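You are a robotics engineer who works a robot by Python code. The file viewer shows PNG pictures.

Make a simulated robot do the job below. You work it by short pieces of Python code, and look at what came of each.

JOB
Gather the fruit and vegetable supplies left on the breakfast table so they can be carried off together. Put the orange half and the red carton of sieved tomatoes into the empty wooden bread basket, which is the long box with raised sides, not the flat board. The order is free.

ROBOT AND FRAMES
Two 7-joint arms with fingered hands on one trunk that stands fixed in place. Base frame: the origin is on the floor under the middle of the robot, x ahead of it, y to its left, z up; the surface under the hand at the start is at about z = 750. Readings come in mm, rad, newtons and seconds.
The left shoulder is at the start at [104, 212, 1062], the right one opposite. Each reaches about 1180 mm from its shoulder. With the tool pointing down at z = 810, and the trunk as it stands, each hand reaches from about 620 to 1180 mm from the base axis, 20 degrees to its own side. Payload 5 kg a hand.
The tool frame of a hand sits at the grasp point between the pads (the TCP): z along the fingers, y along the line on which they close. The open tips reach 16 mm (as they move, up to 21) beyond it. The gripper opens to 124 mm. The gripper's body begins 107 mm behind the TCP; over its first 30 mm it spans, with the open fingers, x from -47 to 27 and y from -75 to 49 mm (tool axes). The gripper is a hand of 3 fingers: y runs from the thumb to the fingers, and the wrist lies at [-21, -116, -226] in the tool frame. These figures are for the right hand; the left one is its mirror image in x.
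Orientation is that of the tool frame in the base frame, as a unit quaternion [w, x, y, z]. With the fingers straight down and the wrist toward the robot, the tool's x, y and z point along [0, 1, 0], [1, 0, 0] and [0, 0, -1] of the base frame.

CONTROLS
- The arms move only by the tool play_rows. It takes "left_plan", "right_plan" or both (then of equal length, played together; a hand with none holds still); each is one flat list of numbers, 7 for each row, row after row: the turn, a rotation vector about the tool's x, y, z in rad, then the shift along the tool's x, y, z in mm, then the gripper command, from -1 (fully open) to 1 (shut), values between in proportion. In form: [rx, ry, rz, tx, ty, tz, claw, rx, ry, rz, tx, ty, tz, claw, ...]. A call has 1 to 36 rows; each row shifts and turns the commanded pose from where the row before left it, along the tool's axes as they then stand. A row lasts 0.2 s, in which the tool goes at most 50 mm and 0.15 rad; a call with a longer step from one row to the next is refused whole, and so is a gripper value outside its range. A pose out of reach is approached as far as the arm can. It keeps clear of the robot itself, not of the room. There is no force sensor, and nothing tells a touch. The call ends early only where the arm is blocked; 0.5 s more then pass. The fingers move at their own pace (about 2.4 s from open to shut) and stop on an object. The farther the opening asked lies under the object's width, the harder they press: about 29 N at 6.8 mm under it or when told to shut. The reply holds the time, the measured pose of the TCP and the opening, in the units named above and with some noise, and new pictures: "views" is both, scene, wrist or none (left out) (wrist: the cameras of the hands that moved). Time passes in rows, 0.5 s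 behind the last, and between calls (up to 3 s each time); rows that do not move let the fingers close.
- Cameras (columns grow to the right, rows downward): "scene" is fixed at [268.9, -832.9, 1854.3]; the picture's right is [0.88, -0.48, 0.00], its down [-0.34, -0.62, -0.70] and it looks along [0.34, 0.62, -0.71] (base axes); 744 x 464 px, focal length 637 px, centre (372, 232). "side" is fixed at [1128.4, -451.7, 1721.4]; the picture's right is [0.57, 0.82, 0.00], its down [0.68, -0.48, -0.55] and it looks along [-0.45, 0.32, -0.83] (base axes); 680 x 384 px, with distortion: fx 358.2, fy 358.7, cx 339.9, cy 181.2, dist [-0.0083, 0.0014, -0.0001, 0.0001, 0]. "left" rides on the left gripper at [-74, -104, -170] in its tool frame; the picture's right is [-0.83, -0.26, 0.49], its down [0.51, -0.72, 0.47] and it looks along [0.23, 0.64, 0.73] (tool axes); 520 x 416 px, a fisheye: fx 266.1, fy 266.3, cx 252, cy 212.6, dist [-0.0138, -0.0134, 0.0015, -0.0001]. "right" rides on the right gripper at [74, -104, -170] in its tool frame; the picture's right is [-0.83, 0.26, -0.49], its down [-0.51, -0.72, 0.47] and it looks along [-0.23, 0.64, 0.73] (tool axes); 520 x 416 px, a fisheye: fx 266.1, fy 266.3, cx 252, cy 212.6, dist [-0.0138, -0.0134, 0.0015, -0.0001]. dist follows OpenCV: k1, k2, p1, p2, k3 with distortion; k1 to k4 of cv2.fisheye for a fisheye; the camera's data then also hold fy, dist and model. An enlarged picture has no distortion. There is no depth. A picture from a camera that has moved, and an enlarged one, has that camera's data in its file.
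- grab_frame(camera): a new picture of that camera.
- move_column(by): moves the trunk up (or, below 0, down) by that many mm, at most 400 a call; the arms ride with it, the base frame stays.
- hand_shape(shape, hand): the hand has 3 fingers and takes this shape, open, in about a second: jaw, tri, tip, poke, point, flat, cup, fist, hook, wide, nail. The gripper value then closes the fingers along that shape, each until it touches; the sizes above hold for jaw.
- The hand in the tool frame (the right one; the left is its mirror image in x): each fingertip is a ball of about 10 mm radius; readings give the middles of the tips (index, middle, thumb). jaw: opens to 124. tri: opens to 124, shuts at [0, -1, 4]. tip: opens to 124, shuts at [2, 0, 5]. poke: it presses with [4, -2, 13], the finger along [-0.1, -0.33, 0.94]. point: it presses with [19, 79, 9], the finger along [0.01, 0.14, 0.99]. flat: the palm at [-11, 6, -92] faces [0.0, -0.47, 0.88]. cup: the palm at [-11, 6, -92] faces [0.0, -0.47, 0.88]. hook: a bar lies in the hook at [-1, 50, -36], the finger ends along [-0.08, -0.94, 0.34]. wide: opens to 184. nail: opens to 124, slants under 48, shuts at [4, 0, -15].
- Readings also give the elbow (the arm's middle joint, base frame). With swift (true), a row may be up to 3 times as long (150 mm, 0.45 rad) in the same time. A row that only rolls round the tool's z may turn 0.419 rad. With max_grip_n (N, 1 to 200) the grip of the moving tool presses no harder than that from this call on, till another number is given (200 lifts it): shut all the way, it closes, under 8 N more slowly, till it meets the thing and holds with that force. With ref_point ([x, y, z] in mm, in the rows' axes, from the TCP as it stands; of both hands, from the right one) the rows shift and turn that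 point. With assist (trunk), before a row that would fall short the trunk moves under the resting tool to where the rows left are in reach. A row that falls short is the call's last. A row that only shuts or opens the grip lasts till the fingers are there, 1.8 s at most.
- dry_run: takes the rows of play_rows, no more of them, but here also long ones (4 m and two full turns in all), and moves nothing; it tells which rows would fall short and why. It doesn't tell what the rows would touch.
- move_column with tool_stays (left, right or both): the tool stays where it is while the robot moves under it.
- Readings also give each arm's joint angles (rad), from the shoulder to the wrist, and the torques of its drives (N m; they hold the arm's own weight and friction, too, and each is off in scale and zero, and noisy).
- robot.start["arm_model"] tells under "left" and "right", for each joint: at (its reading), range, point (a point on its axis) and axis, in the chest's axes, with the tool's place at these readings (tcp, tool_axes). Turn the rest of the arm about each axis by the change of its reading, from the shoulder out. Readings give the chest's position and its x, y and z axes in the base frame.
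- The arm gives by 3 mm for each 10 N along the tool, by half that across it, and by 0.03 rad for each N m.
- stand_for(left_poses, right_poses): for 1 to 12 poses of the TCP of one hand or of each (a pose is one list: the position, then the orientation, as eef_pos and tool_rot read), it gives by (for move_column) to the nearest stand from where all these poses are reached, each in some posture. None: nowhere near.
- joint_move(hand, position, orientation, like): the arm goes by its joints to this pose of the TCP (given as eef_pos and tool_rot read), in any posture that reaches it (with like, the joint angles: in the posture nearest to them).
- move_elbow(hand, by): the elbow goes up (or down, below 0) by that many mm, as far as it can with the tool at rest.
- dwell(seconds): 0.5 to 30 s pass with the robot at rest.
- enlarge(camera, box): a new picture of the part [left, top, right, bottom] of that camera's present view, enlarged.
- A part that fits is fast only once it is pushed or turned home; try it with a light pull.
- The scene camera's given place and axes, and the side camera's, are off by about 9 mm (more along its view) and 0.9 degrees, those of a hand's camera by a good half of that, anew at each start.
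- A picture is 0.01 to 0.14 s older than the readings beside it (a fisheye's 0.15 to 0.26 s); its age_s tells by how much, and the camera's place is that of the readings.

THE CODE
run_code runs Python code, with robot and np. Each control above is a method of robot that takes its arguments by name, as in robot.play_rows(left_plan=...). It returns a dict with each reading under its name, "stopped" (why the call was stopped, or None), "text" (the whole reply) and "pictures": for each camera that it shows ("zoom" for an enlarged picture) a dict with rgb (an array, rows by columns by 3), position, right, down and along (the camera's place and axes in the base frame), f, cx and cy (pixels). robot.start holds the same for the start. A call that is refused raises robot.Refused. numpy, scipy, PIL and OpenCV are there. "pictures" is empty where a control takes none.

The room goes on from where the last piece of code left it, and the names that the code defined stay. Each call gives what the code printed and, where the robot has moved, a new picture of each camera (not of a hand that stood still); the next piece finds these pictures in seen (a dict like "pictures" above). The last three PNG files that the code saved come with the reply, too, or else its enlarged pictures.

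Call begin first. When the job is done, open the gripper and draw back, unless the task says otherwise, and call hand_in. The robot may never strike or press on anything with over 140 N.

Request:
begin()

```text
The code runs in /workdir/runs/start0.
t: 0.0
left_eef_pos: [602.9, 533.9, 1011.0]
left_tool_rot: [0.0, 0.707, 0.707, 0.0]
left_grip_width: 123.6
left_shape: jaw
left_fingertips: [[-9.4, 71.0, 3.4], [16.1, 70.6, 4.4], [-0.3, -71.5, 1.6]]
left_joint angles: [0.55, 1.431, 0.621, 2.04, 1.419, -1.501, 0.386]
left_joint torques: [16.62, 36.79, 17.28, 0.72, -0.56, 1.55, 0.19]
left_elbow: [129.3, 689.4, 1011.6]
right_eef_pos: [555.1, -471.8, 1052.8]
right_tool_rot: [0.0, 0.707, 0.707, 0.0]
right_grip_width: 123.6
right_shape: jaw
right_fingertips: [[8.9, 71.8, 3.9], [-17.0, 72.8, 5.4], [-0.2, -71.8, 1.4]]
right_joint angles: [1.618, 1.735, -0.489, 2.185, -1.538, 1.347, -2.595]
right_joint torques: [12.86, 23.98, 12.26, -3.18, -0.56, -1.16, -0.09]
right_elbow: [71.0, -686.8, 1122.2]
trunk travel left (down, up): [-250.0, 313.0]
chest position: [88.1, -0.9, 1074.0]
chest axes: [[0.7945, 0.0, -0.6072], [0.0, 1.0, 0.0], [0.6072, 0.0, 0.7945]]
at 0 s; pictures: scene, right, left, side
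```

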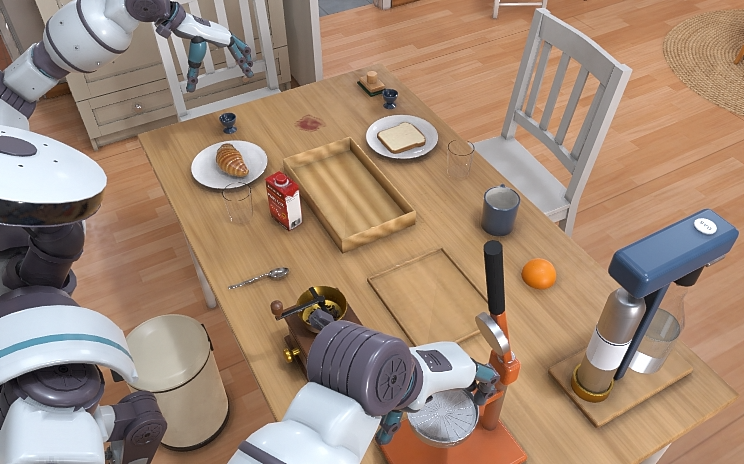

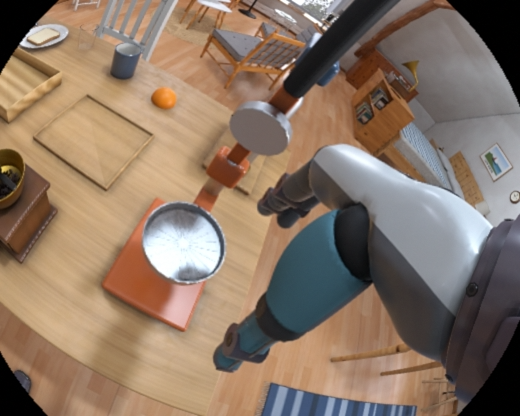

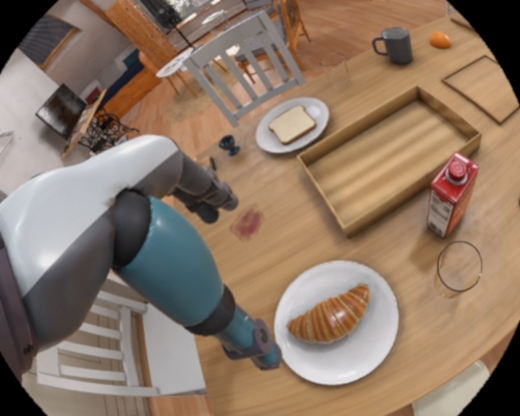

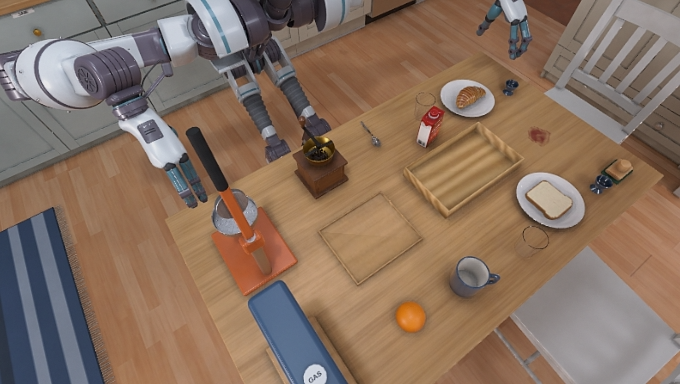

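```python
from PIL import Image
print(robot.start.keys())
for k,p in robot.start['pictures'].items():
    print(k,{a:b for a,b in p.items() if a!='rgb'})
def save(p,n): Image.fromarray(np.asarray(p['rgb']).astype(np.uint8)).save(n)
Z={}
Z['s1']=robot.enlarge(camera='scene',box=[200,120,440,270])['pictures']['zoom']
Z['s2']=robot.enlarge(camera='scene',box=[470,215,610,315])['pictures']['zoom']
Z['d1']=robot.enlarge(camera='side',box=[360,260,500,350])['pictures']['zoom']
for k in Z: save(Z[k],k+'.png'); print(k,Z[k]['rgb'].shape,{a:b for a,b in Z[k].items() if a!='rgb'})
```

```text
dict_keys(['stopped', 'text', 't', 'left_eef_pos', 'left_tool_rot', 'left_grip_width', 'left_shape', 'left_fingertips', 'left_joint angles', 'left_joint torques', 'left_elbow', 'right_eef_pos', 'right_tool_rot', 'right_grip_width', 'right_shape', 'right_fingertips', 'right_joint angles', 'right_joint torques', 'right_elbow', 'trunk travel left (down, up)', 'chest position', 'chest axes', 'pictures', 'arm_model'])
scene {'position': array([ 268.9, -832.9, 1854.3]), 'right': array([ 0.8794, -0.476 ,  0.    ]), 'down': array([-0.3382, -0.6247, -0.7038]), 'along': array([ 0.3351,  0.619 , -0.7104]), 'f': 637.4, 'cx': 372.0, 'cy': 232.0, 'age_s': 0.025}
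right {'position': array([ 450.9, -397.7, 1222.2]), 'right': array([ 0.2613, -0.8301,  0.4927]), 'down': array([-0.7217, -0.507 , -0.4714]), 'along': array([ 0.641 , -0.2324, -0.7314]), 'f': 266.1, 'cx': 252.0, 'cy': 212.6, 'fy': 266.3, 'dist': array([-0.0138, -0.0134,  0.0015, -0.0001]), 'model': 'fisheye', 'age_s': 0.232}
left {'position': array([ 500.1,  461.1, 1180.9]), 'right': array([-0.262 , -0.8297, -0.4928]), 'down': array([-0.7207,  0.5079, -0.4719]), 'along': array([ 0.6419,  0.2315, -0.7311]), 'f': 266.1, 'cx': 252.0, 'cy': 212.6, 'fy': 266.3, 'dist': array([-0.0138, -0.0134,  0.0015, -0.0001]), 'model': 'fisheye', 'age_s': 0.259}
side {'position': array([1128.4, -451.7, 1721.4]), 'right': array([0.5744, 0.8186, 0.    ]), 'down': array([ 0.683 , -0.4793, -0.5512]), 'along': array([-0.4512,  0.3166, -0.8344]), 'f': 358.2, 'cx': 339.9, 'cy': 181.2, 'fy': 358.7, 'dist': array([-0.0083,  0.0014, -0.0001,  0.0001,  0.    ]), 'model': 'radial', 'age_s': 0.051}
s1 (464, 744, 3) {'position': array([ 268.9, -832.9, 1854.3]), 'right': array([ 0.8794, -0.476 ,  0.    ]), 'down': array([-0.3382, -0.6247, -0.7038]), 'along': array([ 0.3351,  0.619 , -0.7104]), 'f': 1971.7, 'cx': 532.9, 'cy': 346.5, 'age_s': 0.025}
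s2 (464, 744, 3) {'position': array([ 268.9, -832.9, 1854.3]), 'right': array([ 0.8794, -0.476 ,  0.    ]), 'down': array([-0.3382, -0.6247, -0.7038]), 'along': array([ 0.3351,  0.619 , -0.7104]), 'f': 2957.6, 'cx': -407.5, 'cy': 78.9, 'age_s': 0.025}
d1 (385, 680, 3) {'position': array([1128.4, -451.7, 1721.4]), 'right': array([0.5744, 0.8186, 0.    ]), 'down': array([ 0.683 , -0.4793, -0.5512]), 'along': array([-0.4512,  0.3166, -0.8344]), 'f': 1524.9, 'cx': -44.8, 'cy': -335.1, 'age_s': 0.051}
at 0 s; pictures: s1.png, s2.png, d1.png
```

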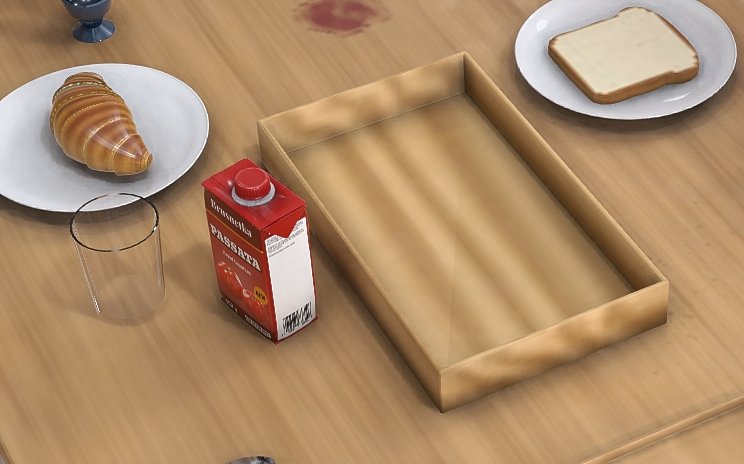

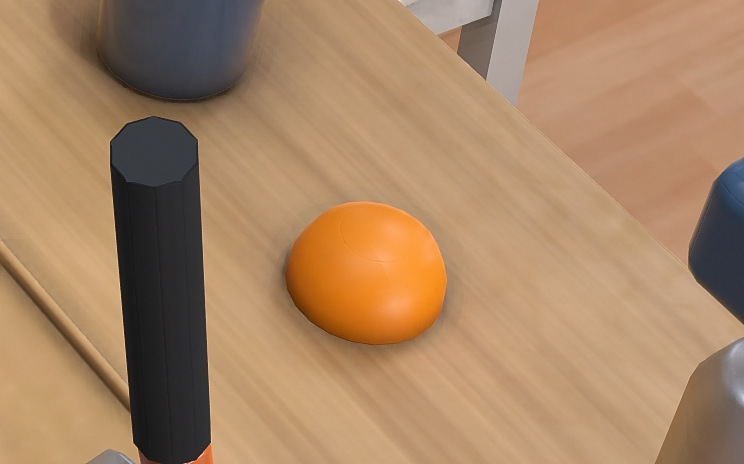

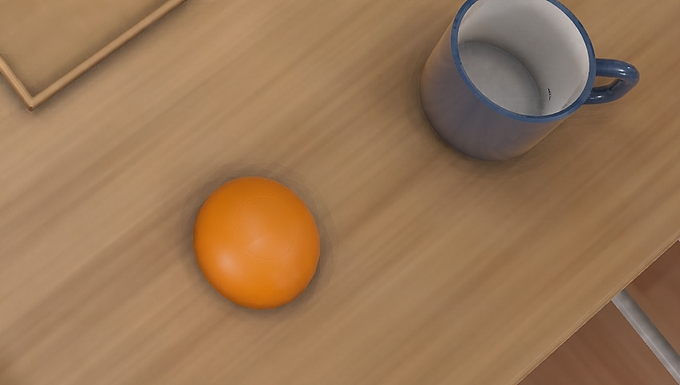

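```python
import cv2
from scipy.spatial.transform import Rotation as R
def ray(p,u,v):
    x=(u-p['cx'])/p['f']; y=(v-p['cy'])/p.get('fy',p['f'])
    m=p.get('model')
    if m=='fisheye':
        td=np.hypot(x,y); t=td; k=p['dist']
        for i in range(20): t=td/(1+k[0]*t**2+k[1]*t**4+k[2]*t**6+k[3]*t**8)
        d=np.array([np.sin(t)*x/td,np.sin(t)*y/td,np.cos(t)])
    elif m=='radial':
        xy=cv2.undistortPoints(np.array([[[x,y]]]),np.eye(3),np.array(p['dist']))[0,0]
        d=np.array([xy[0],xy[1],1])
    else: d=np.array([x,y,1])
    d=d[0]*p['right']+d[1]*p['down']+d[2]*p['along']
    return np.array(p['position']),d/np.linalg.norm(d)
def onz(p,u,v,z):
    o,d=ray(p,u,v); return o+d*(z-o[2])/d[2]
def tri(*rs):
    A=np.zeros((3,3));b=np.zeros(3)
    for o,d in rs:
        M=np.eye(3)-np.outer(d,d);A+=M;b+=M@o
    x=np.linalg.solve(A,b)
    return x.round(1),[round(float(np.linalg.norm(np.cross(x-o,d))),1) for o,d in rs]
def proj(p,X):
    v=np.array(X,float)-p['position']; c=np.array([v@p['right'],v@p['down'],v@p['along']])
    if p.get('model')=='fisheye':
        r=np.hypot(c[0],c[1]); t=np.arctan2(r,c[2]);k=p['dist']
        td=t*(1+k[0]*t**2+k[1]*t**4+k[2]*t**6+k[3]*t**8); x,y=c[:2]/r*td
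    else: x,y=c[:2]/c[2]
    return np.array([p['cx']+p['f']*x,p['cy']+p.get('fy',p['f'])*y])
Z['d2']=robot.enlarge(camera='side',box=[370,85,560,225])['pictures']['zoom']
Z['l1']=robot.enlarge(camera='left',box=[280,70,510,300])['pictures']['zoom']
Z['r1']=robot.enlarge(camera='right',box=[20,20,220,180])['pictures']['zoom']
for k in ['d2','l1','r1']: save(Z[k],k+'.png'); print(k,Z[k]['rgb'].shape,{a:b for a,b in Z[k].items() if a!='rgb'})
print(tri(ray(Z['s2'],366,280),ray(Z['d1'],257,242)))
print(robot.start['arm_model'])
```

```text
d2 (385, 680, 3) {'position': array([1128.4, -451.7, 1721.4]), 'right': array([0.5744, 0.8186, 0.    ]), 'down': array([ 0.683 , -0.4793, -0.5512]), 'along': array([-0.4512,  0.3166, -0.8344]), 'f': 982.9, 'cx': -4.3, 'cy': 264.3, 'age_s': 0.051}
l1 (520, 520, 3) {'position': array([ 500.1,  461.1, 1180.9]), 'right': array([-0.262 , -0.8297, -0.4928]), 'down': array([-0.7207,  0.5079, -0.4719]), 'along': array([ 0.6419,  0.2315, -0.7311]), 'f': 191.8, 'cx': 108.4, 'cy': 411.2, 'age_s': 0.259}
r1 (520, 520, 3) {'position': array([ 450.9, -397.7, 1222.2]), 'right': array([ 0.2613, -0.8301,  0.4927]), 'down': array([-0.7217, -0.507 , -0.4714]), 'along': array([ 0.641 , -0.2324, -0.7314]), 'f': 257.1, 'cx': 551.1, 'cy': 551.1, 'age_s': 0.232}
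(array([1055.3, -176.6,  754.2]), [0.5, 0.5])
{'left': {'at': [0.55013, 1.4303, 0.62116, 2.04046, 1.41913, -1.50046, 0.38607], 'range': [[-1.15192, 2.96706], [-0.40143, 2.56563], [-2.56563, 2.56563], [0.03491, 2.51327], [-2.86234, 2.86234], [-2.00713, 2.00713], [-3.00197, 3.00197]], 'point': [[20.0, 127.9, 0.0], [20.0, 211.7, 0.0], [30.5, 353.8, -17.1], [69.1, 688.3, -24.2], [122.5, 668.3, 110.0], [217.5, 555.5, 371.6], [270.5, 555.5, 356.8]], 'axis': [[0.0, -1.0, 0.0], [0.8524, 0.0, 0.5229], [-0.0732, -0.9902, 0.1193], [0.9171, -0.1138, -0.3821], [-0.3164, 0.3756, -0.8711], [-0.1012, -0.9264, -0.3626], [-0.9631, -0.0001, 0.2691]], 'slides': [False, False, False, False, False, False, False], 'tcp': [446.4, 534.2, 262.7], 'tool_axes': [[-0.0001, 1.0, 0.0], [0.7945, 0.0001, 0.6072], [0.6072, 0.0, -0.7945]]}, 'right': {'at': [1.61775, 1.73416, -0.48799, 2.18568, -1.53711, 1.34774, -2.59565], 'range': [[-1.15192, 2.96706], [-0.40143, 2.56563], [-2.56563, 2.56563], [0.03491, 2.51327], [-2.86234, 2.86234], [-2.00713, 2.00713], [-3.00197, 3.00197]], 'point': [[20.0, -128.0, 0.0], [20.0, -211.7, 0.0], [-3.3, -353.3, -1.1], [-42.6, -686.5, 28.8], [23.1, -645.4, 152.3], [154.4, -493.2, 375.4], [207.4, -493.2, 360.6]], 'axis': [[0.0, -1.0, 0.0], [0.047, 0.0, -0.9989], [-0.1625, -0.9867, -0.0076], [-0.8926, 0.1437, 0.4274], [0.4373, 0.5069, 0.7429], [-0.1398, 0.8543, -0.5006], [0.9631, -0.0001, -0.2691]], 'slides': [False, False, False, False, False, False, False], 'tcp': [383.3, -471.9, 266.5], 'tool_axes': [[0.0, 1.0, -0.0006], [0.7946, 0.0004, 0.6072], [0.6072, -0.0005, -0.7946]]}}
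at 0 s; pictures: d2.png, l1.png, r1.png
```

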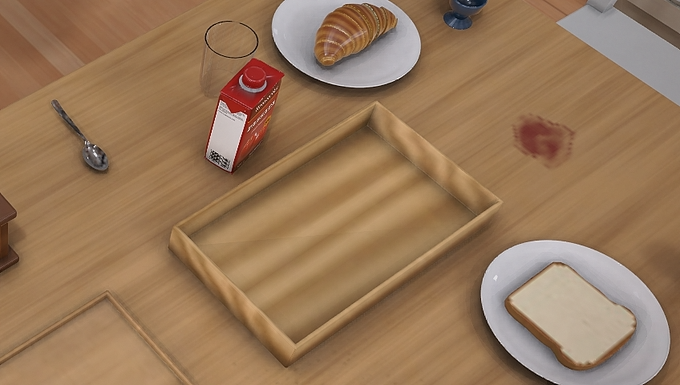

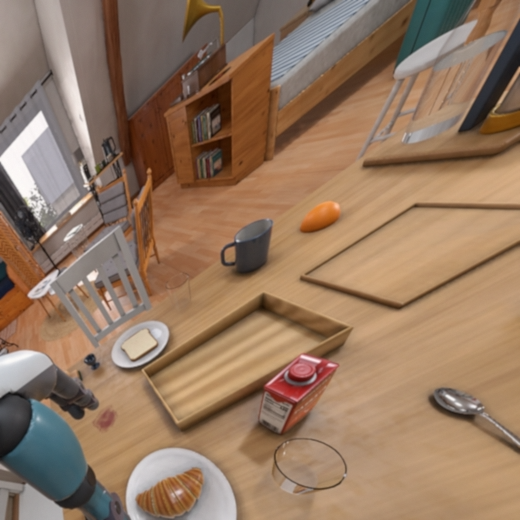

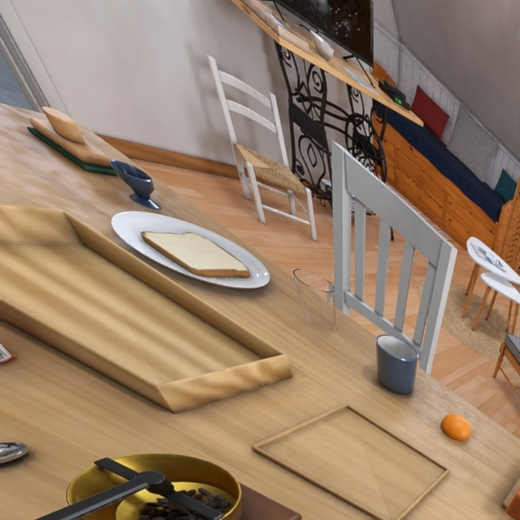

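```python
pts={'b_nl':((258,121),(377,101)),'b_fl':((465,52),(502,202)),'b_fr':((668,281),(296,346)),'b_nr':((441,372),(175,227)),
'b_nr0':((442,412),(169,246)),'b_fr0':((667,321),(286,367)),
'cap':((252,181),(255,74)),'c_nl':((202,183),(254,58)),'c_fl':((245,158),(284,74)),'c_fr':((305,202),(250,111)),'c_nr':((264,232),(220,92)),'c_nr0':((276,343),(206,157)),'c_fr0':((317,318),(231,172)),
'glass_top':((115,222),(231,40))}
for k,(a,b) in pts.items(): print(k,tri(ray(Z['s1'],*a),ray(Z['d2'],*b)))
S=robot.start['pictures']
for k,(a,b) in {'lever':((493,247),(193,131)),'mugtop':((501,198),(472,271)),'gas':((705,226),(315,376)),'glass2':((460,148),(535,237)),'grinder_knob':((277,306),(303,121)),'soda_end':((618,262),(265,290))}.items(): print(k,tri(ray(S['scene'],*a),ray(S['side'],*b)))
print('orange', tri(ray(S['left'],440,40),ray(S['right'],164,98)), tri(ray(S['left'],440,40),ray(S['right'],164,98),ray(S['side'],410,317),ray(S['scene'],539,274)))
print('cap',tri(ray(S['left'],457,170),ray(Z['s1'],252,181),ray(Z['d2'],255,74)))
```

```text
b_nl (array([695.9, 451.8, 783.1]), [1.4, 1.4])
b_fl (array([895.4, 449.8, 786.4]), [1.9, 1.9])
b_fr (array([897.2, 104.7, 792.6]), [0.5, 0.5])
b_nr (array([699.4, 106.5, 785.3]), [1.0, 1.0])
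b_nr0 (array([697.9, 106.1, 743.2]), [0.1, 0.1])
b_fr0 (array([898.7, 104. , 748.1]), [0.9, 0.9])
cap (array([626.4, 275.5, 876.6]), [0.9, 0.9])
c_nl (array([596.8, 306.7, 862.1]), [1.8, 1.8])
c_fl (array([637.4, 317.7, 862.5]), [2.2, 2.2])
c_fr (array([657.2, 244.5, 863.3]), [3.7, 3.7])
c_nr (array([616.4, 232.3, 863.3]), [0.6, 0.6])
c_nr0 (array([616.8, 239.5, 738.7]), [0.5, 0.5])
c_fr0 (array([655.7, 246. , 742.8]), [0.5, 0.5])
glass_top (array([532.1, 339. , 823.7]), [2.2, 2.2])
lever (array([ 664.1, -422.8, 1272.9]), [0.8, 0.8])
mugtop (array([1.0667e+03, 3.0000e-01, 8.4350e+02]), [1.7, 1.7])
gas (array([1068.7, -453.9, 1148.2]), [1.6, 1.6])
glass2 (array([1097.8,  216.4,  832. ]), [2.0, 2.0])
grinder_knob (array([ 461.2, -116.4,  931.5]), [2.3, 2.3])
soda_end (array([ 910.9, -445.4, 1131.7]), [7.1, 7.1])
orange (array([1071.7, -177.1,  752.2]), [6.4, 6.4]) (array([1060.5, -176.1,  756.7]), [11.9, 5.3, 6.2, 3.3])
cap (array([631.4, 273. , 881.5]), [8.6, 6.3, 3.1])
at 0 s; pictures: none, as the robot has not moved
```

```python
last=robot.start
def q2R(q): return R.from_quat([q[1],q[2],q[3],q[0]])
def R2q(r): q=r.as_quat(); return [q[3],q[0],q[1],q[2]]
def down(yaw,tilt=0):
    # tool y along yaw (deg); tilt>0 leans the fingers toward +y (away from the robot)
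    a=np.radians(yaw); y=np.array([np.cos(a),np.sin(a),0]); z=np.array([0,0,-1.]); x=np.cross(y,z)
    return R.from_matrix(np.c_[x,y,z])*R.from_rotvec([-np.radians(tilt),0,0])
G={'left':-1.,'right':-1.}
def w2g(w): return float(np.clip(1-2*w/124,-1,1))
def pose(h): return np.array(last[h+'_eef_pos'],float),q2R(last[h+'_tool_rot'])
def rows_to(p0,r0,p1,r1,g,step=35,rstep=0.12):
    dr=(r0.inv()*r1).as_rotvec(); n=int(max(1,np.ceil(np.linalg.norm(p1-p0)/step),np.ceil(np.linalg.norm(dr)/rstep)))
    out=[];r=r0
    for i in range(n):
        out+=list(dr/n)+list(r.inv().apply((p1-p0)/n))+[g]; r=r*R.from_rotvec(dr/n)
    return [float(x) for x in out]
def plan(h,wps,g=None,step=35,rstep=0.12):
    p,r=pose(h); out=[]
    if g is None: g=G[h]
    for p1,r1 in wps:
        p1=np.array(p1,float); r1=r if r1 is None else r1
        out+=rows_to(p,r,p1,r1,g,step,rstep); p,r=p1,r1
    return out
def show(h):
    p,r=pose(h)
    print(h,'t',last['t'],'pos',p,'y',r.apply([0,1,0]).round(3),'z',r.apply([0,0,1]).round(3),'w',last[h+'_grip_width'],'elbow',last[h+'_elbow'],'stopped',last['stopped'])
    print('  q',last[h+'_joint angles'],'tq',last[h+'_joint torques'],'chest',last['chest position'])
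def go(h,wps,g=None,step=35,rstep=0.12,**kw):
    global last
    rows=plan(h,wps,g,step,rstep)
    if g is not None: G[h]=g
    assert len(rows)<=36*7,len(rows)/7
    last=robot.play_rows(**{h+'_plan':rows},**kw); show(h); return last
def grip(h,g,n=1,**kw):
    global last
    G[h]=g; last=robot.play_rows(**{h+'_plan':[0,0,0,0,0,0,g]*n},**kw); show(h); return last
def dry(h,wps,**k): print(robot.dry_run(**{h+'_plan':plan(h,wps,**k)})['text'])
dry('left',[([627,276,1000],down(15)),([627,276,830],None),([627,276,920],None),([797,350,920],down(0)),([797,350,835],None)])
print(robot.stand_for(left_poses=[[1058,-176,760]+R2q(down(-22)),[1058,-176,900]+R2q(down(-22)),[800,190,765]+R2q(down(0))])['text'])
go('left',[([627,276,1000],down(15))],g=w2g(90))
```

```text
every row is in reach
left fingertips at the last pose, as now bent (base frame): [[868.0, 341.0, 831.0], [868.0, 366.0, 830.0], [725.0, 350.0, 833.0]]
by: None
left t 2.2 pos [627.4 276.9 998.6] y [ 0.965  0.261 -0.002] z [-0.001 -0.002 -1.   ] w 91.0 elbow [231.3, 603.3, 1303.0] stopped None
  q [0.274, 2.142, 0.623, 2.304, 1.426, -1.183, 1.422] tq [22.92, 22.35, 15.14, -7.41, -1.01, 0.8, 0.08] chest [88.7, -0.0, 1072.2]
at 2 s; pictures: scene, left, side
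```

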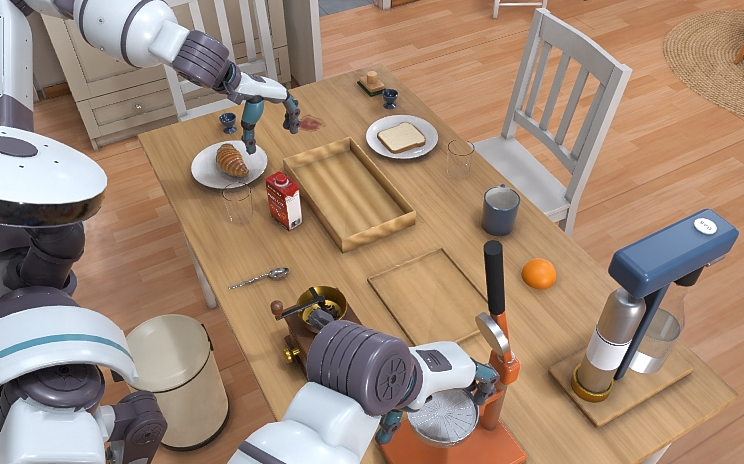

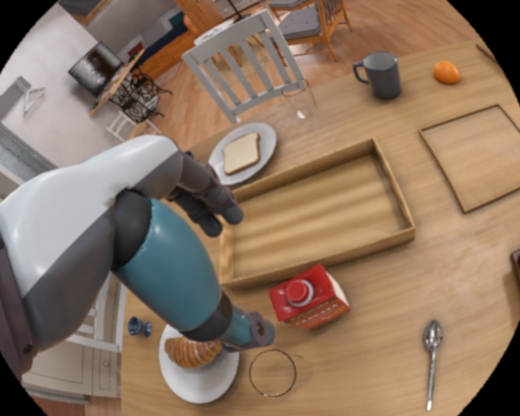

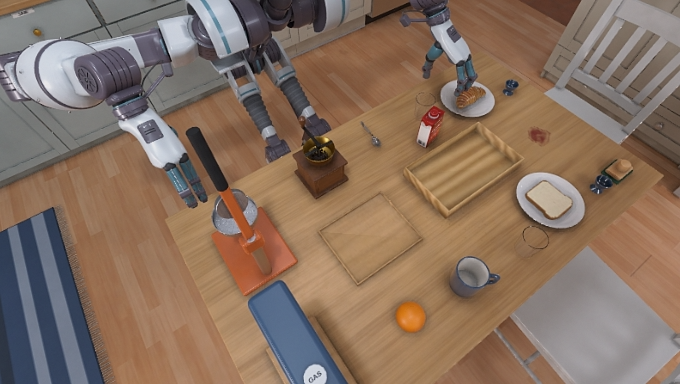

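```python
L1=seen['left']; 
Z['l2']=robot.enlarge(camera='left',box=[230,230,380,380])['pictures']['zoom']
Z['s3']=robot.enlarge(camera='scene',box=[200,70,400,250])['pictures']['zoom']
Z['d3']=robot.enlarge(camera='side',box=[390,30,530,160])['pictures']['zoom']
from PIL import ImageDraw
def tips(h):
    p,r=pose(h); return [p+r.apply(t) for t in last[h+'_fingertips']]
def mark(p,Xs,n,sc=1):
    im=Image.fromarray(np.asarray(p['rgb']).astype(np.uint8))
    if sc!=1: im=im.resize((im.width*sc,im.height*sc),Image.BICUBIC)
    d=ImageDraw.Draw(im)
    for X in Xs:
        u,v=proj(p,X)*sc; d.line([u-4,v,u+4,v],fill=(0,255,0)); d.line([u,v-4,u,v+4],fill=(0,255,0))
    im.save(n)
C=[[596.8,306.7,862],[637.4,317.7,862],[657.2,244.5,863],[616.4,232.3,863],[626.4,275.5,876.6],[616.8,239.5,740]]
mark(Z['l2'],C+tips('left'),'l2.png');mark(Z['s3'],tips('left'),'s3.png');mark(Z['d3'],tips('left'),'d3.png')
print({a:b for a,b in Z['l2'].items() if a!='rgb'})
```

```text
{'position': array([ 547.2,  179.4, 1169.5]), 'right': array([-0.0397, -0.8699, -0.4916]), 'down': array([-0.8298,  0.3029, -0.4688]), 'along': array([ 0.5567,  0.3893, -0.7338]), 'f': 687.3, 'cx': 76.8, 'cy': -45.3, 'age_s': 0.263}
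at 2 s; pictures: l2.png, s3.png, d3.png
```

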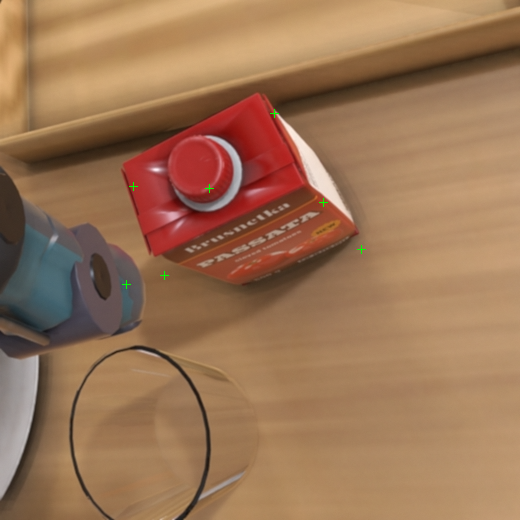

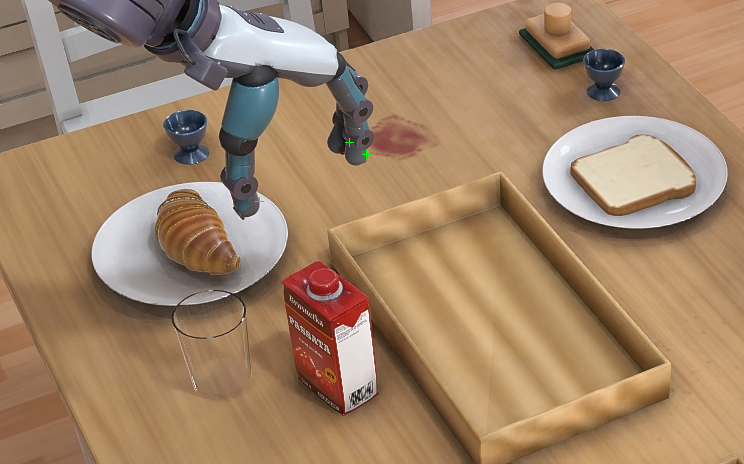

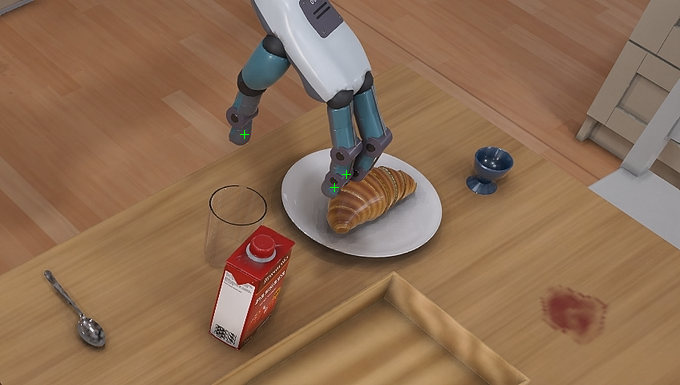

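```python
l2={'c_nl':(152,255),'c_fl':(122,166),'c_fr':(262,93),'c_nr':(309,184),'cap':(196,165),'c_nr0':(358,234)}
for k,uv in l2.items():
    a,b=pts[k]
    print(k,tri(ray(Z['l2'],*uv),ray(Z['d2'],*b)),tri(ray(Z['l2'],*uv),ray(Z['s1'],*a)),[onz(Z['l2'],*uv,z).round(0) for z in ([745,750] if k=='c_nr0' else [865,875] if k!='cap' else [880,890])])
print(tri(ray(Z['l2'],196,165),ray(S['left'],457,170)))
print(tips('left'))
print(tri(ray(Z['s3'],247,207),ray(Z['d3'],240,135)),tri(ray(Z['s3'],356,155),ray(Z['d3'],333,187)))
print('glass',[onz(Z['l2'],*uv,832).round(0) for uv in [(71,430),(209,440),(140,347)]])
```

```text
c_nl (array([602.5, 304.5, 868. ]), [4.6, 4.6]) (array([602.6, 313.9, 858. ]), [4.2, 4.2]) [array([605., 310., 865.]), array([604., 306., 875.])]
c_fl (array([643.1, 314.6, 869.6]), [4.9, 4.9]) (array([642.8, 322.5, 862.4]), [5.0, 5.0]) [array([647., 322., 865.]), array([644., 317., 875.])]
c_fr (array([663. , 242.6, 867.2]), [5.4, 5.4]) (array([660.8, 246.7, 868. ]), [5.0, 5.0]) [array([667., 248., 865.]), array([663., 246., 875.])]
c_nr (array([620.9, 232.2, 867.5]), [4.0, 4.0]) (array([621.5, 237.2, 859.9]), [3.7, 3.7]) [array([624., 236., 865.]), array([621., 234., 875.])]
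cap (array([632.3, 273.3, 883.9]), [4.6, 4.6]) (array([632.8, 280.9, 874. ]), [5.1, 5.1]) [array([636., 279., 880.]), array([633., 276., 890.])]
c_nr0 (array([622. , 236.3, 745.8]), [2.6, 2.6]) (array([620.8, 239.8, 739.1]), [4.1, 4.1]) [array([624., 238., 745.]), array([623., 238., 750.])]
(array([635.9, 277. , 887.3]), [1.9, 1.9])
[array([681.89139427, 282.59994581, 993.92468521]), array([675.70418348, 305.89263434, 994.09522338]), array([574.56908462, 262.31521906, 994.68738637])]
(array([565.4, 267.6, 987.2]), [1.6, 1.6]) (array([676.1, 290.2, 988. ]), [1.8, 1.8])
glass [array([542., 374., 832.]), array([536., 306., 832.]), array([573., 335., 832.])]
at 2 s; pictures: none, as the robot has not moved
```

```python
go('left',[([635,273,920],down(15.5))],g=w2g(80))
go('left',[([635,273,838],down(15.5))],step=20)
a=robot.enlarge(camera='side',box=[390,70,490,165])['pictures']['zoom'];save(a,'a.png')
b=robot.enlarge(camera='scene',box=[220,130,360,250])['pictures']['zoom'];save(b,'b.png')
```

```text
left t 3.4 pos [636.7 274.2 923.8] y [0.965 0.263 0.   ] z [-0.     0.003 -1.   ] w 81.0 elbow [269.7, 599.4, 1289.1] stopped None
  q [0.134, 2.15, 0.578, 2.34, 1.234, -1.121, 1.562] tq [24.92, 20.73, 15.51, -5.15, -1.34, 0.64, 0.07] chest [87.8, -0.6, 1075.5]
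left t 5.0 pos [631.9 270.4 835.6] y [ 0.964  0.268 -0.001] z [-0.002  0.001 -1.   ] w 80.5 elbow [309.8, 597.4, 1264.3] stopped None
  q [-0.038, 2.169, 0.536, 2.368, 1.0, -1.079, 1.737] tq [26.75, 17.89, 15.0, -2.31, -1.25, 0.32, 0.15] chest [88.0, -0.6, 1075.5]
at 5 s; pictures: scene, left, side, a.png, b.png
```

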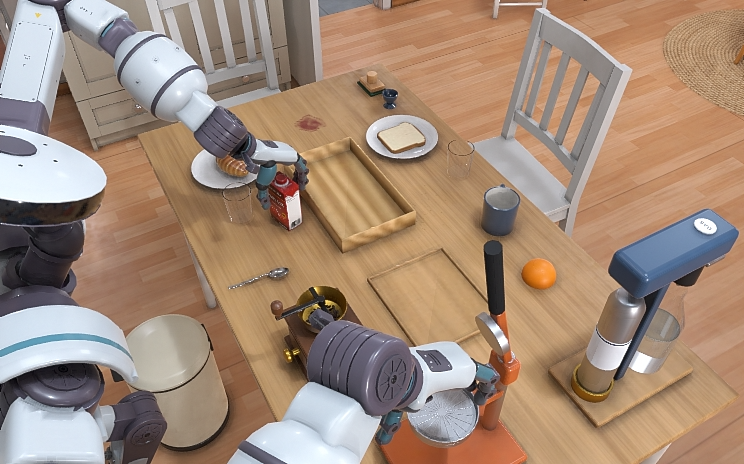

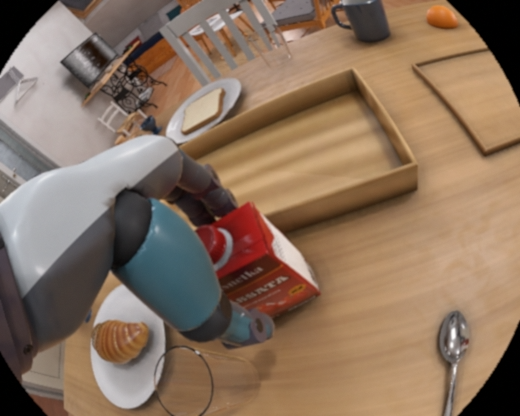

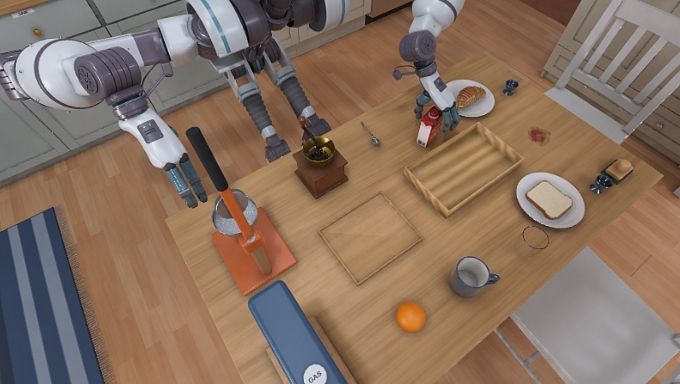

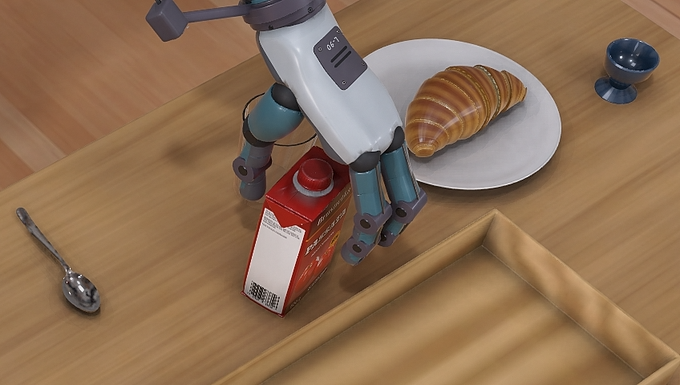

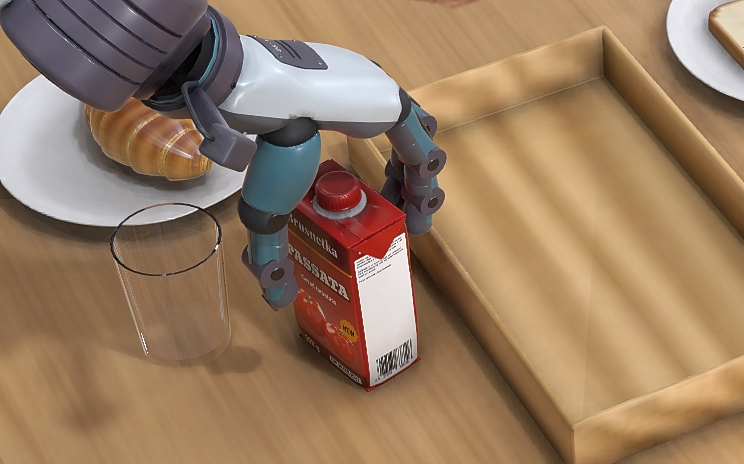

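```python
last=robot.dwell(seconds=0.5); show('left')
def go(h,wps,g=None,step=35,rstep=0.12,settle=2,**kw):
    global last
    rows=plan(h,wps,g,step,rstep)
    if g is not None: G[h]=g
    rows+=[0,0,0,0,0,0,G[h]]*settle
    assert len(rows)<=36*7,len(rows)/7
    last=robot.play_rows(**{h+'_plan':rows},**kw); show(h); return last
go('left',[([635,273,836],down(15.5))],step=20)
grip('left',1.0,n=2,max_grip_n=22)
print(last['left_fingertips'])
p,r=pose('left'); pick_z=p[2]
go('left',[(p+[0,0,25],None)],step=8)
a=robot.enlarge(camera='side',box=[390,70,490,165])['pictures']['zoom'];save(a,'a.png')
b=robot.enlarge(camera='scene',box=[220,130,360,250])['pictures']['zoom'];save(b,'b.png')
```

```text
left t 5.5 pos [631.9 270.5 835.8] y [ 0.964  0.268 -0.001] z [-0.002  0.001 -1.   ] w 80.5 elbow [309.0, 595.6, 1261.0] stopped None
  q [-0.038, 2.169, 0.536, 2.368, 1.0, -1.079, 1.737] tq [26.83, 17.98, 15.02, -2.4, -1.28, 0.26, 0.17] chest [88.0, -0.6, 1075.5]
left t 6.2 pos [636.7 273.1 835.1] y [0.964 0.266 0.006] z [ 0.008 -0.003 -1.   ] w 80.5 elbow [308.4, 599.1, 1258.6] stopped None
  q [-0.037, 2.159, 0.532, 2.363, 0.99, -1.072, 1.733] tq [26.0, 19.12, 15.19, -2.14, -1.38, 0.24, 0.21] chest [88.1, -0.7, 1075.5]
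left t 8.5 pos [636.2 273.  834.8] y [0.964 0.266 0.006] z [ 0.008 -0.003 -1.   ] w 39.5 elbow [308.4, 599.1, 1258.6] stopped None
  q [-0.038, 2.161, 0.532, 2.365, 0.99, -1.073, 1.733] tq [27.0, 19.11, 15.48, -3.56, -1.64, 0.33, 0.21] chest [88.0, -0.6, 1075.5]
[[-10.0, 26.1, 5.4], [16.2, 26.8, 4.6], [0.8, -35.0, 3.2]]
left t 9.9 pos [635.2 273.4 859.7] y [0.964 0.266 0.006] z [ 0.008 -0.003 -1.   ] w 38.5 elbow [293.9, 598.5, 1264.4] stopped None
  q [0.017, 2.155, 0.539, 2.365, 1.056, -1.084, 1.689] tq [28.86, 19.17, 17.12, -4.33, -1.72, 0.37, 0.22] chest [88.4, 0.6, 1074.0]
at 10 s; pictures: scene, left, side, a.png, b.png
```

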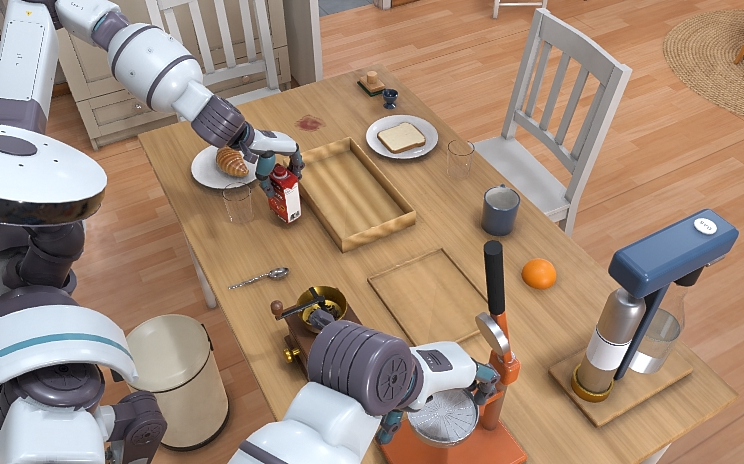

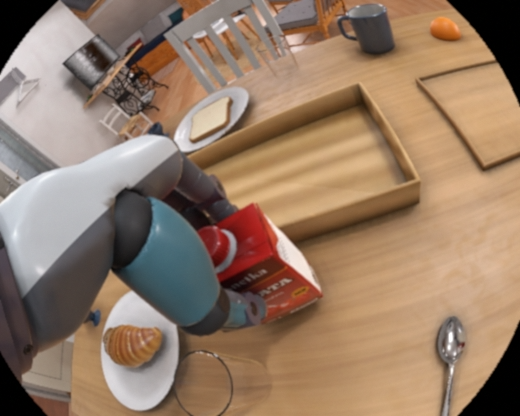

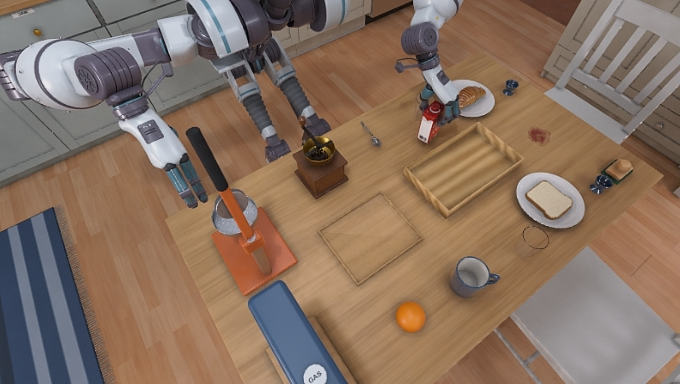

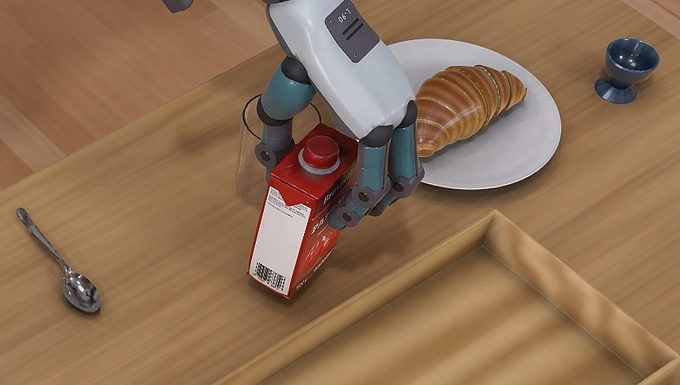

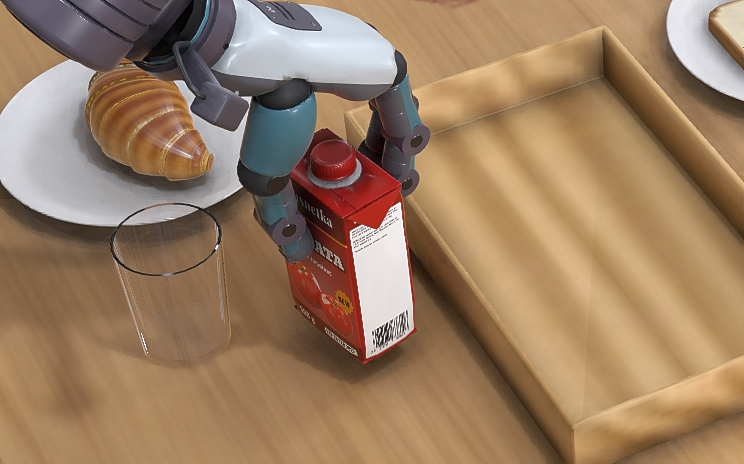

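```python
print(pick_z)
go('left',[([635,273,925],None)],step=20,settle=0)
go('left',[([805,345,925],down(5))],step=25)
go('left',[([805,345,856],down(5))],step=15)
a=robot.enlarge(camera='side',box=[400,90,540,225])['pictures']['zoom'];save(a,'a.png')
b=robot.enlarge(camera='scene',box=[260,110,430,260])['pictures']['zoom'];save(b,'b.png')
o,d=ray(Z['s1'],465,93); top=onz(Z['s1'],465,56,787); print(top, o+d*np.linalg.norm((top-o)[:2])/np.linalg.norm(d[:2]))
```

```text
834.8
left t 11.1 pos [635.4 272.2 925.6] y [0.963 0.268 0.007] z [ 0.007 -0.    -1.   ] w 38.5 elbow [266.2, 602.7, 1289.3] stopped None
  q [0.134, 2.149, 0.579, 2.342, 1.229, -1.121, 1.571] tq [26.08, 20.87, 17.36, -6.69, -1.88, 0.53, 0.33] chest [88.3, 0.1, 1074.0]
left t 13.3 pos [805.5 347.3 926.1] y [0.996 0.086 0.   ] z [ 0.  0. -1.] w 38.3 elbow [329.2, 578.7, 1275.2] stopped None
  q [-0.056, 2.225, 0.604, 1.857, 1.424, -0.819, 1.016] tq [36.8, 20.03, 20.03, -7.7, -0.98, 1.57, 0.23] chest [88.4, 0.5, 1074.0]
left t 15.0 pos [805.5 345.2 853.2] y [0.996 0.086 0.   ] z [ 0.  0. -1.] w 38.6 elbow [343.7, 581.9, 1252.2] stopped None
  q [-0.15, 2.222, 0.583, 1.883, 1.274, -0.754, 1.141] tq [37.08, 18.83, 19.96, -6.41, -1.08, 1.42, 0.22] chest [88.9, 0.1, 1073.1]
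[892.78073749 446.77856361 787.        ] [891.86829939 447.22300141 745.51914778]
at 15 s; pictures: scene, left, side, a.png, b.png
```

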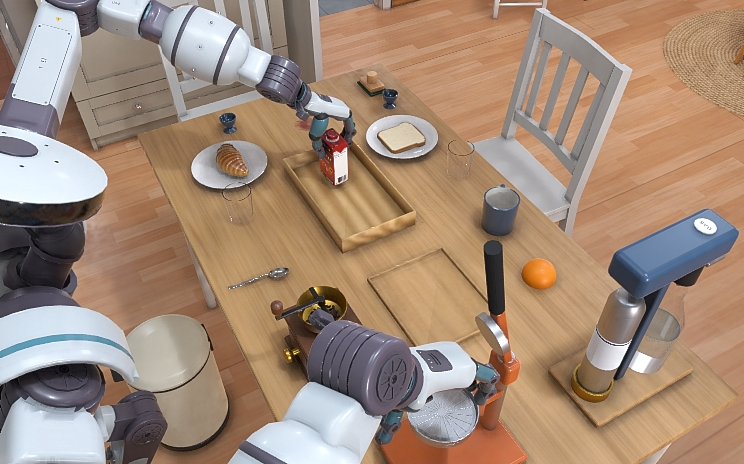

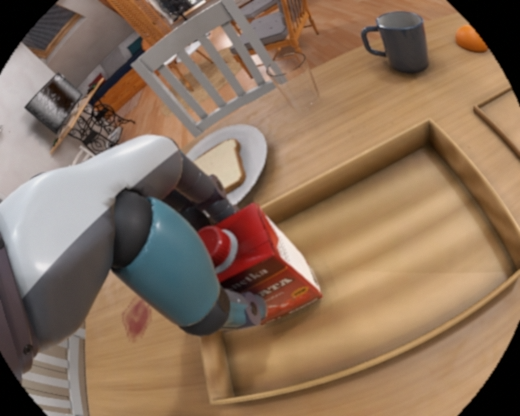

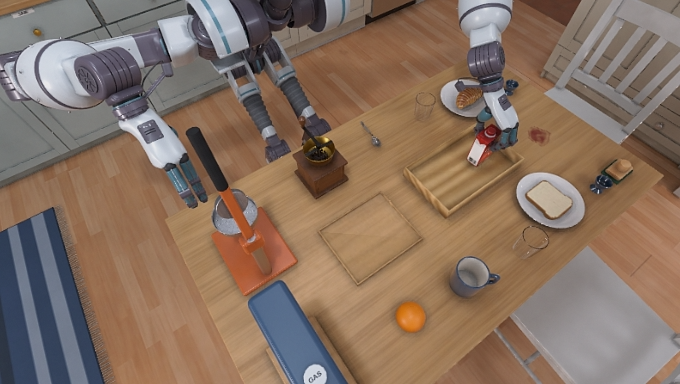

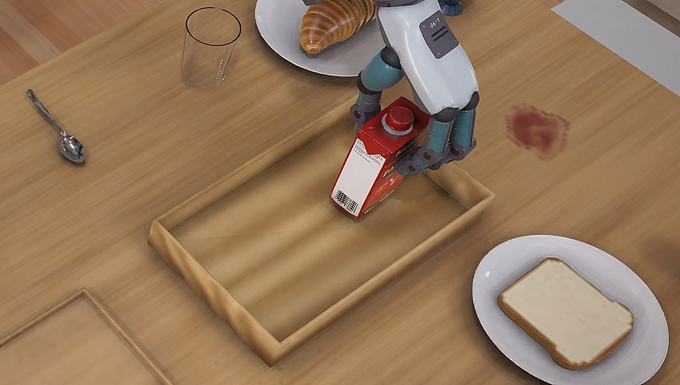

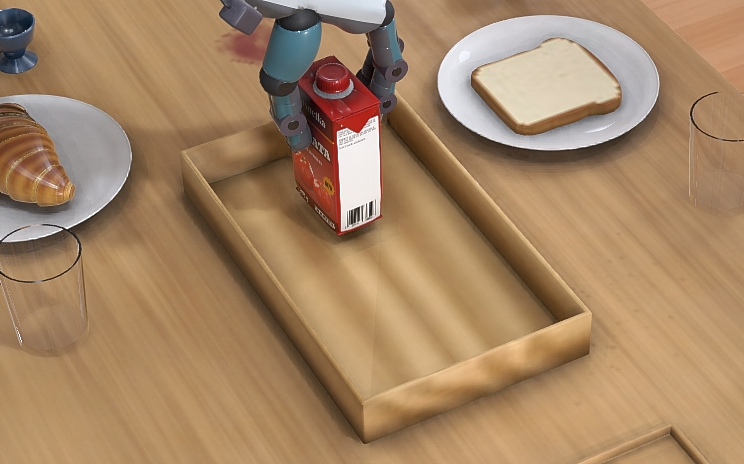

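```python
for i in range(6):
    last=robot.play_rows(left_plan=[0,0,0,0,0,3,1, 0,0,0,0,0,0,1]); print(last['left_eef_pos'],last['left_joint torques'],last['left_tool_rot'],last['left_fingertips'])
    if last['left_joint torques'][0]<31 or last['left_eef_pos'][2]<837: break
a=robot.enlarge(camera='side',box=[440,105,530,185])['pictures']['zoom'];save(a,'a.png')
b=robot.enlarge(camera='scene',box=[285,115,395,205])['pictures']['zoom'];save(b,'b.png')
```

```text
[804.6, 343.4, 851.2] [37.96, 18.81, 19.97, -6.03, -1.15, 1.32, 0.29] [0.0, 0.676, 0.736, 0.0] [[-10.0, 26.1, 5.4], [15.5, 25.9, 4.5], [0.8, -35.0, 3.2]]
[804.6, 343.6, 848.3] [37.71, 18.99, 20.1, -5.92, -1.1, 1.27, 0.34] [0.0, 0.676, 0.736, 0.0] [[-8.1, 26.1, 4.7], [15.0, 26.6, 4.8], [-1.4, -35.5, 4.7]]
[804.6, 341.5, 846.8] [37.61, 19.12, 20.33, -6.34, -1.13, 1.21, 0.27] [0.0, 0.676, 0.736, 0.0] [[-8.1, 26.1, 4.7], [15.0, 26.6, 4.8], [-1.4, -35.5, 4.7]]
[805.2, 343.2, 843.5] [38.25, 18.34, 19.95, -5.85, -1.16, 1.29, 0.24] [0.0, 0.676, 0.737, 0.0] [[-8.1, 26.1, 4.7], [15.0, 26.6, 4.8], [-1.4, -35.5, 4.7]]
[805.8, 343.0, 840.5] [37.66, 18.08, 19.77, -5.57, -1.06, 1.28, 0.22] [0.0, 0.676, 0.737, 0.0] [[-8.1, 26.1, 4.7], [15.0, 26.6, 4.8], [-1.4, -35.5, 4.7]]
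[805.4, 342.9, 840.0] [34.82, 18.28, 18.01, -4.45, -0.9, 1.35, 0.32] [0.0, 0.676, 0.736, 0.001] [[-8.1, 26.1, 4.7], [15.0, 26.6, 4.8], [0.4, -34.6, 3.0]]
at 19 s; pictures: scene, left, side, a.png, b.png
```

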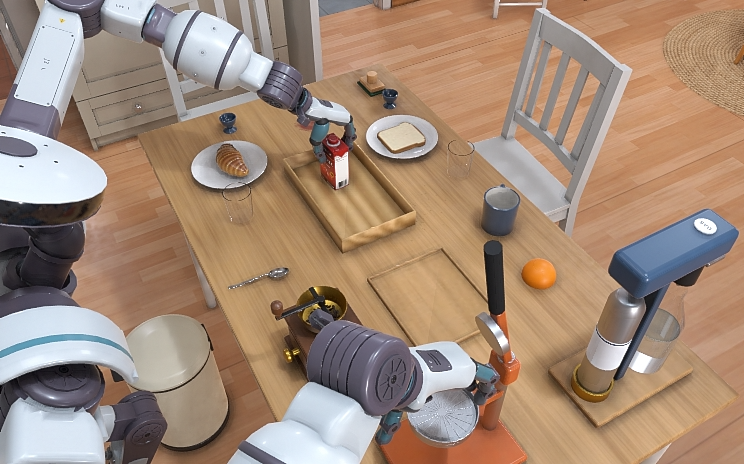

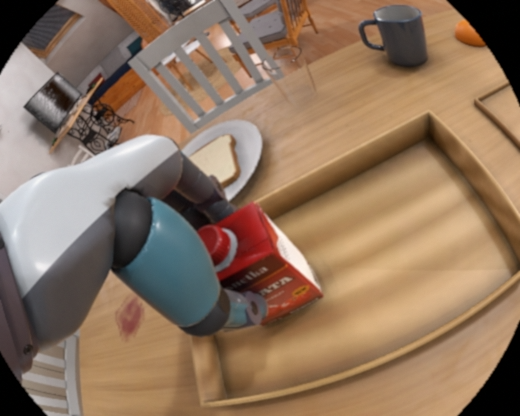

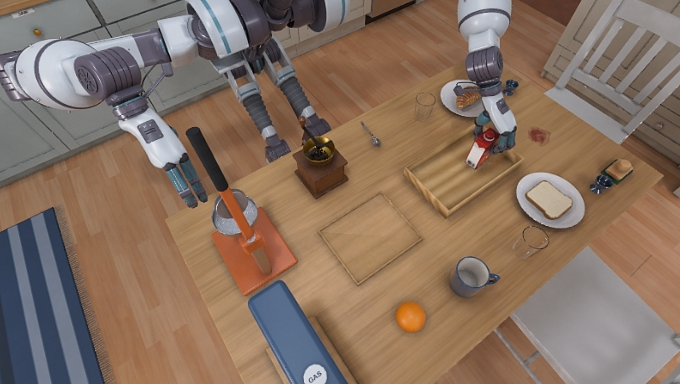

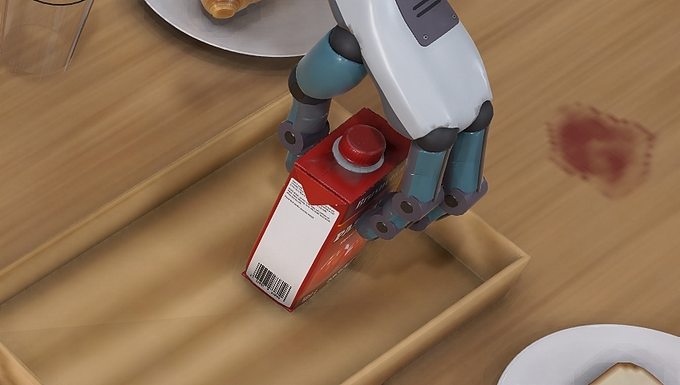

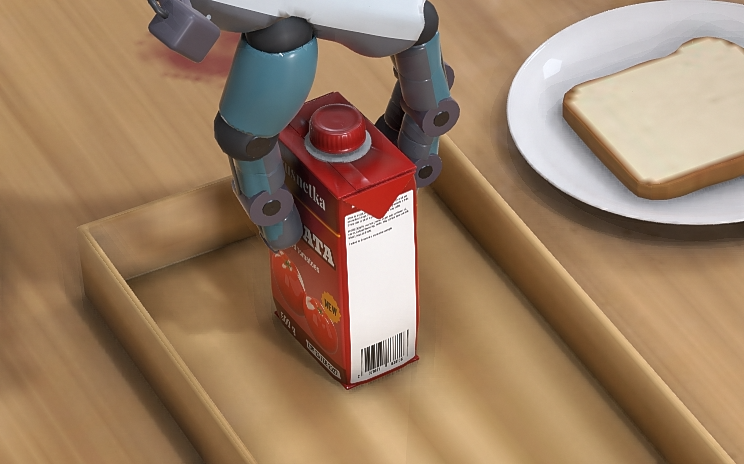

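```python
last=robot.play_rows(left_plan=[0,0,0,0,0,1.5,1, 0,0,0,0,0,0,1]); show('left')
grip('left',w2g(90),n=2)
p,r=pose('left')
go('left',[(p+[0,0,140],None)],step=20)
b=robot.enlarge(camera='scene',box=[260,110,430,260])['pictures']['zoom'];save(b,'b.png')
for yaw in (0,-20,20):
  for h in ('left','right'):
    for tilt in (0,15):
        print(h,yaw,tilt,robot.stand_for(**{h+'_poses':[[1062,-178,760]+R2q(down(yaw,tilt)),[1062,-178,860]+R2q(down(yaw,tilt))]})['text'])
```

```text
left t 19.2 pos [805.3 342.9 839.6] y [0.997 0.083 0.003] z [ 0.003  0.    -1.   ] w 37.5 elbow [352.3, 579.2, 1242.5] stopped None
  q [-0.176, 2.225, 0.581, 1.881, 1.236, -0.737, 1.175] tq [31.94, 18.13, 16.27, -4.01, -0.56, 1.14, 0.18] chest [88.6, 0.7, 1073.8]
left t 21.2 pos [805.1 343.  836.7] y [ 0.996  0.086 -0.003] z [-0.003 -0.    -1.   ] w 90.5 elbow [352.5, 580.7, 1244.6] stopped None
  q [-0.183, 2.227, 0.579, 1.881, 1.234, -0.735, 1.176] tq [34.29, 17.65, 17.63, -4.83, -0.89, 0.96, 0.19] chest [89.1, 0.7, 1073.7]
left t 23.2 pos [805.8 345.7 974. ] y [ 0.996  0.086 -0.003] z [-0.003 -0.    -1.   ] w 90.6 elbow [314.0, 575.7, 1288.7] stopped None
  q [0.009, 2.231, 0.628, 1.836, 1.52, -0.876, 0.941] tq [32.19, 21.26, 17.93, -6.98, -0.81, 1.19, 0.18] chest [89.3, 0.8, 1073.7]
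left 0 0 by: None
left 0 15 by: -200.0
right 0 0 by: -200.0
right 0 15 by: -200.0
left -20 0 by: None
left -20 15 by: -200.0
right -20 0 by: -200.0
right -20 15 by: -200.0
left 20 0 by: None
left 20 15 by: -200.0
right 20 0 by: -200.0
right 20 15 by: -200.0
at 23 s; pictures: scene, left, side, b.png
```

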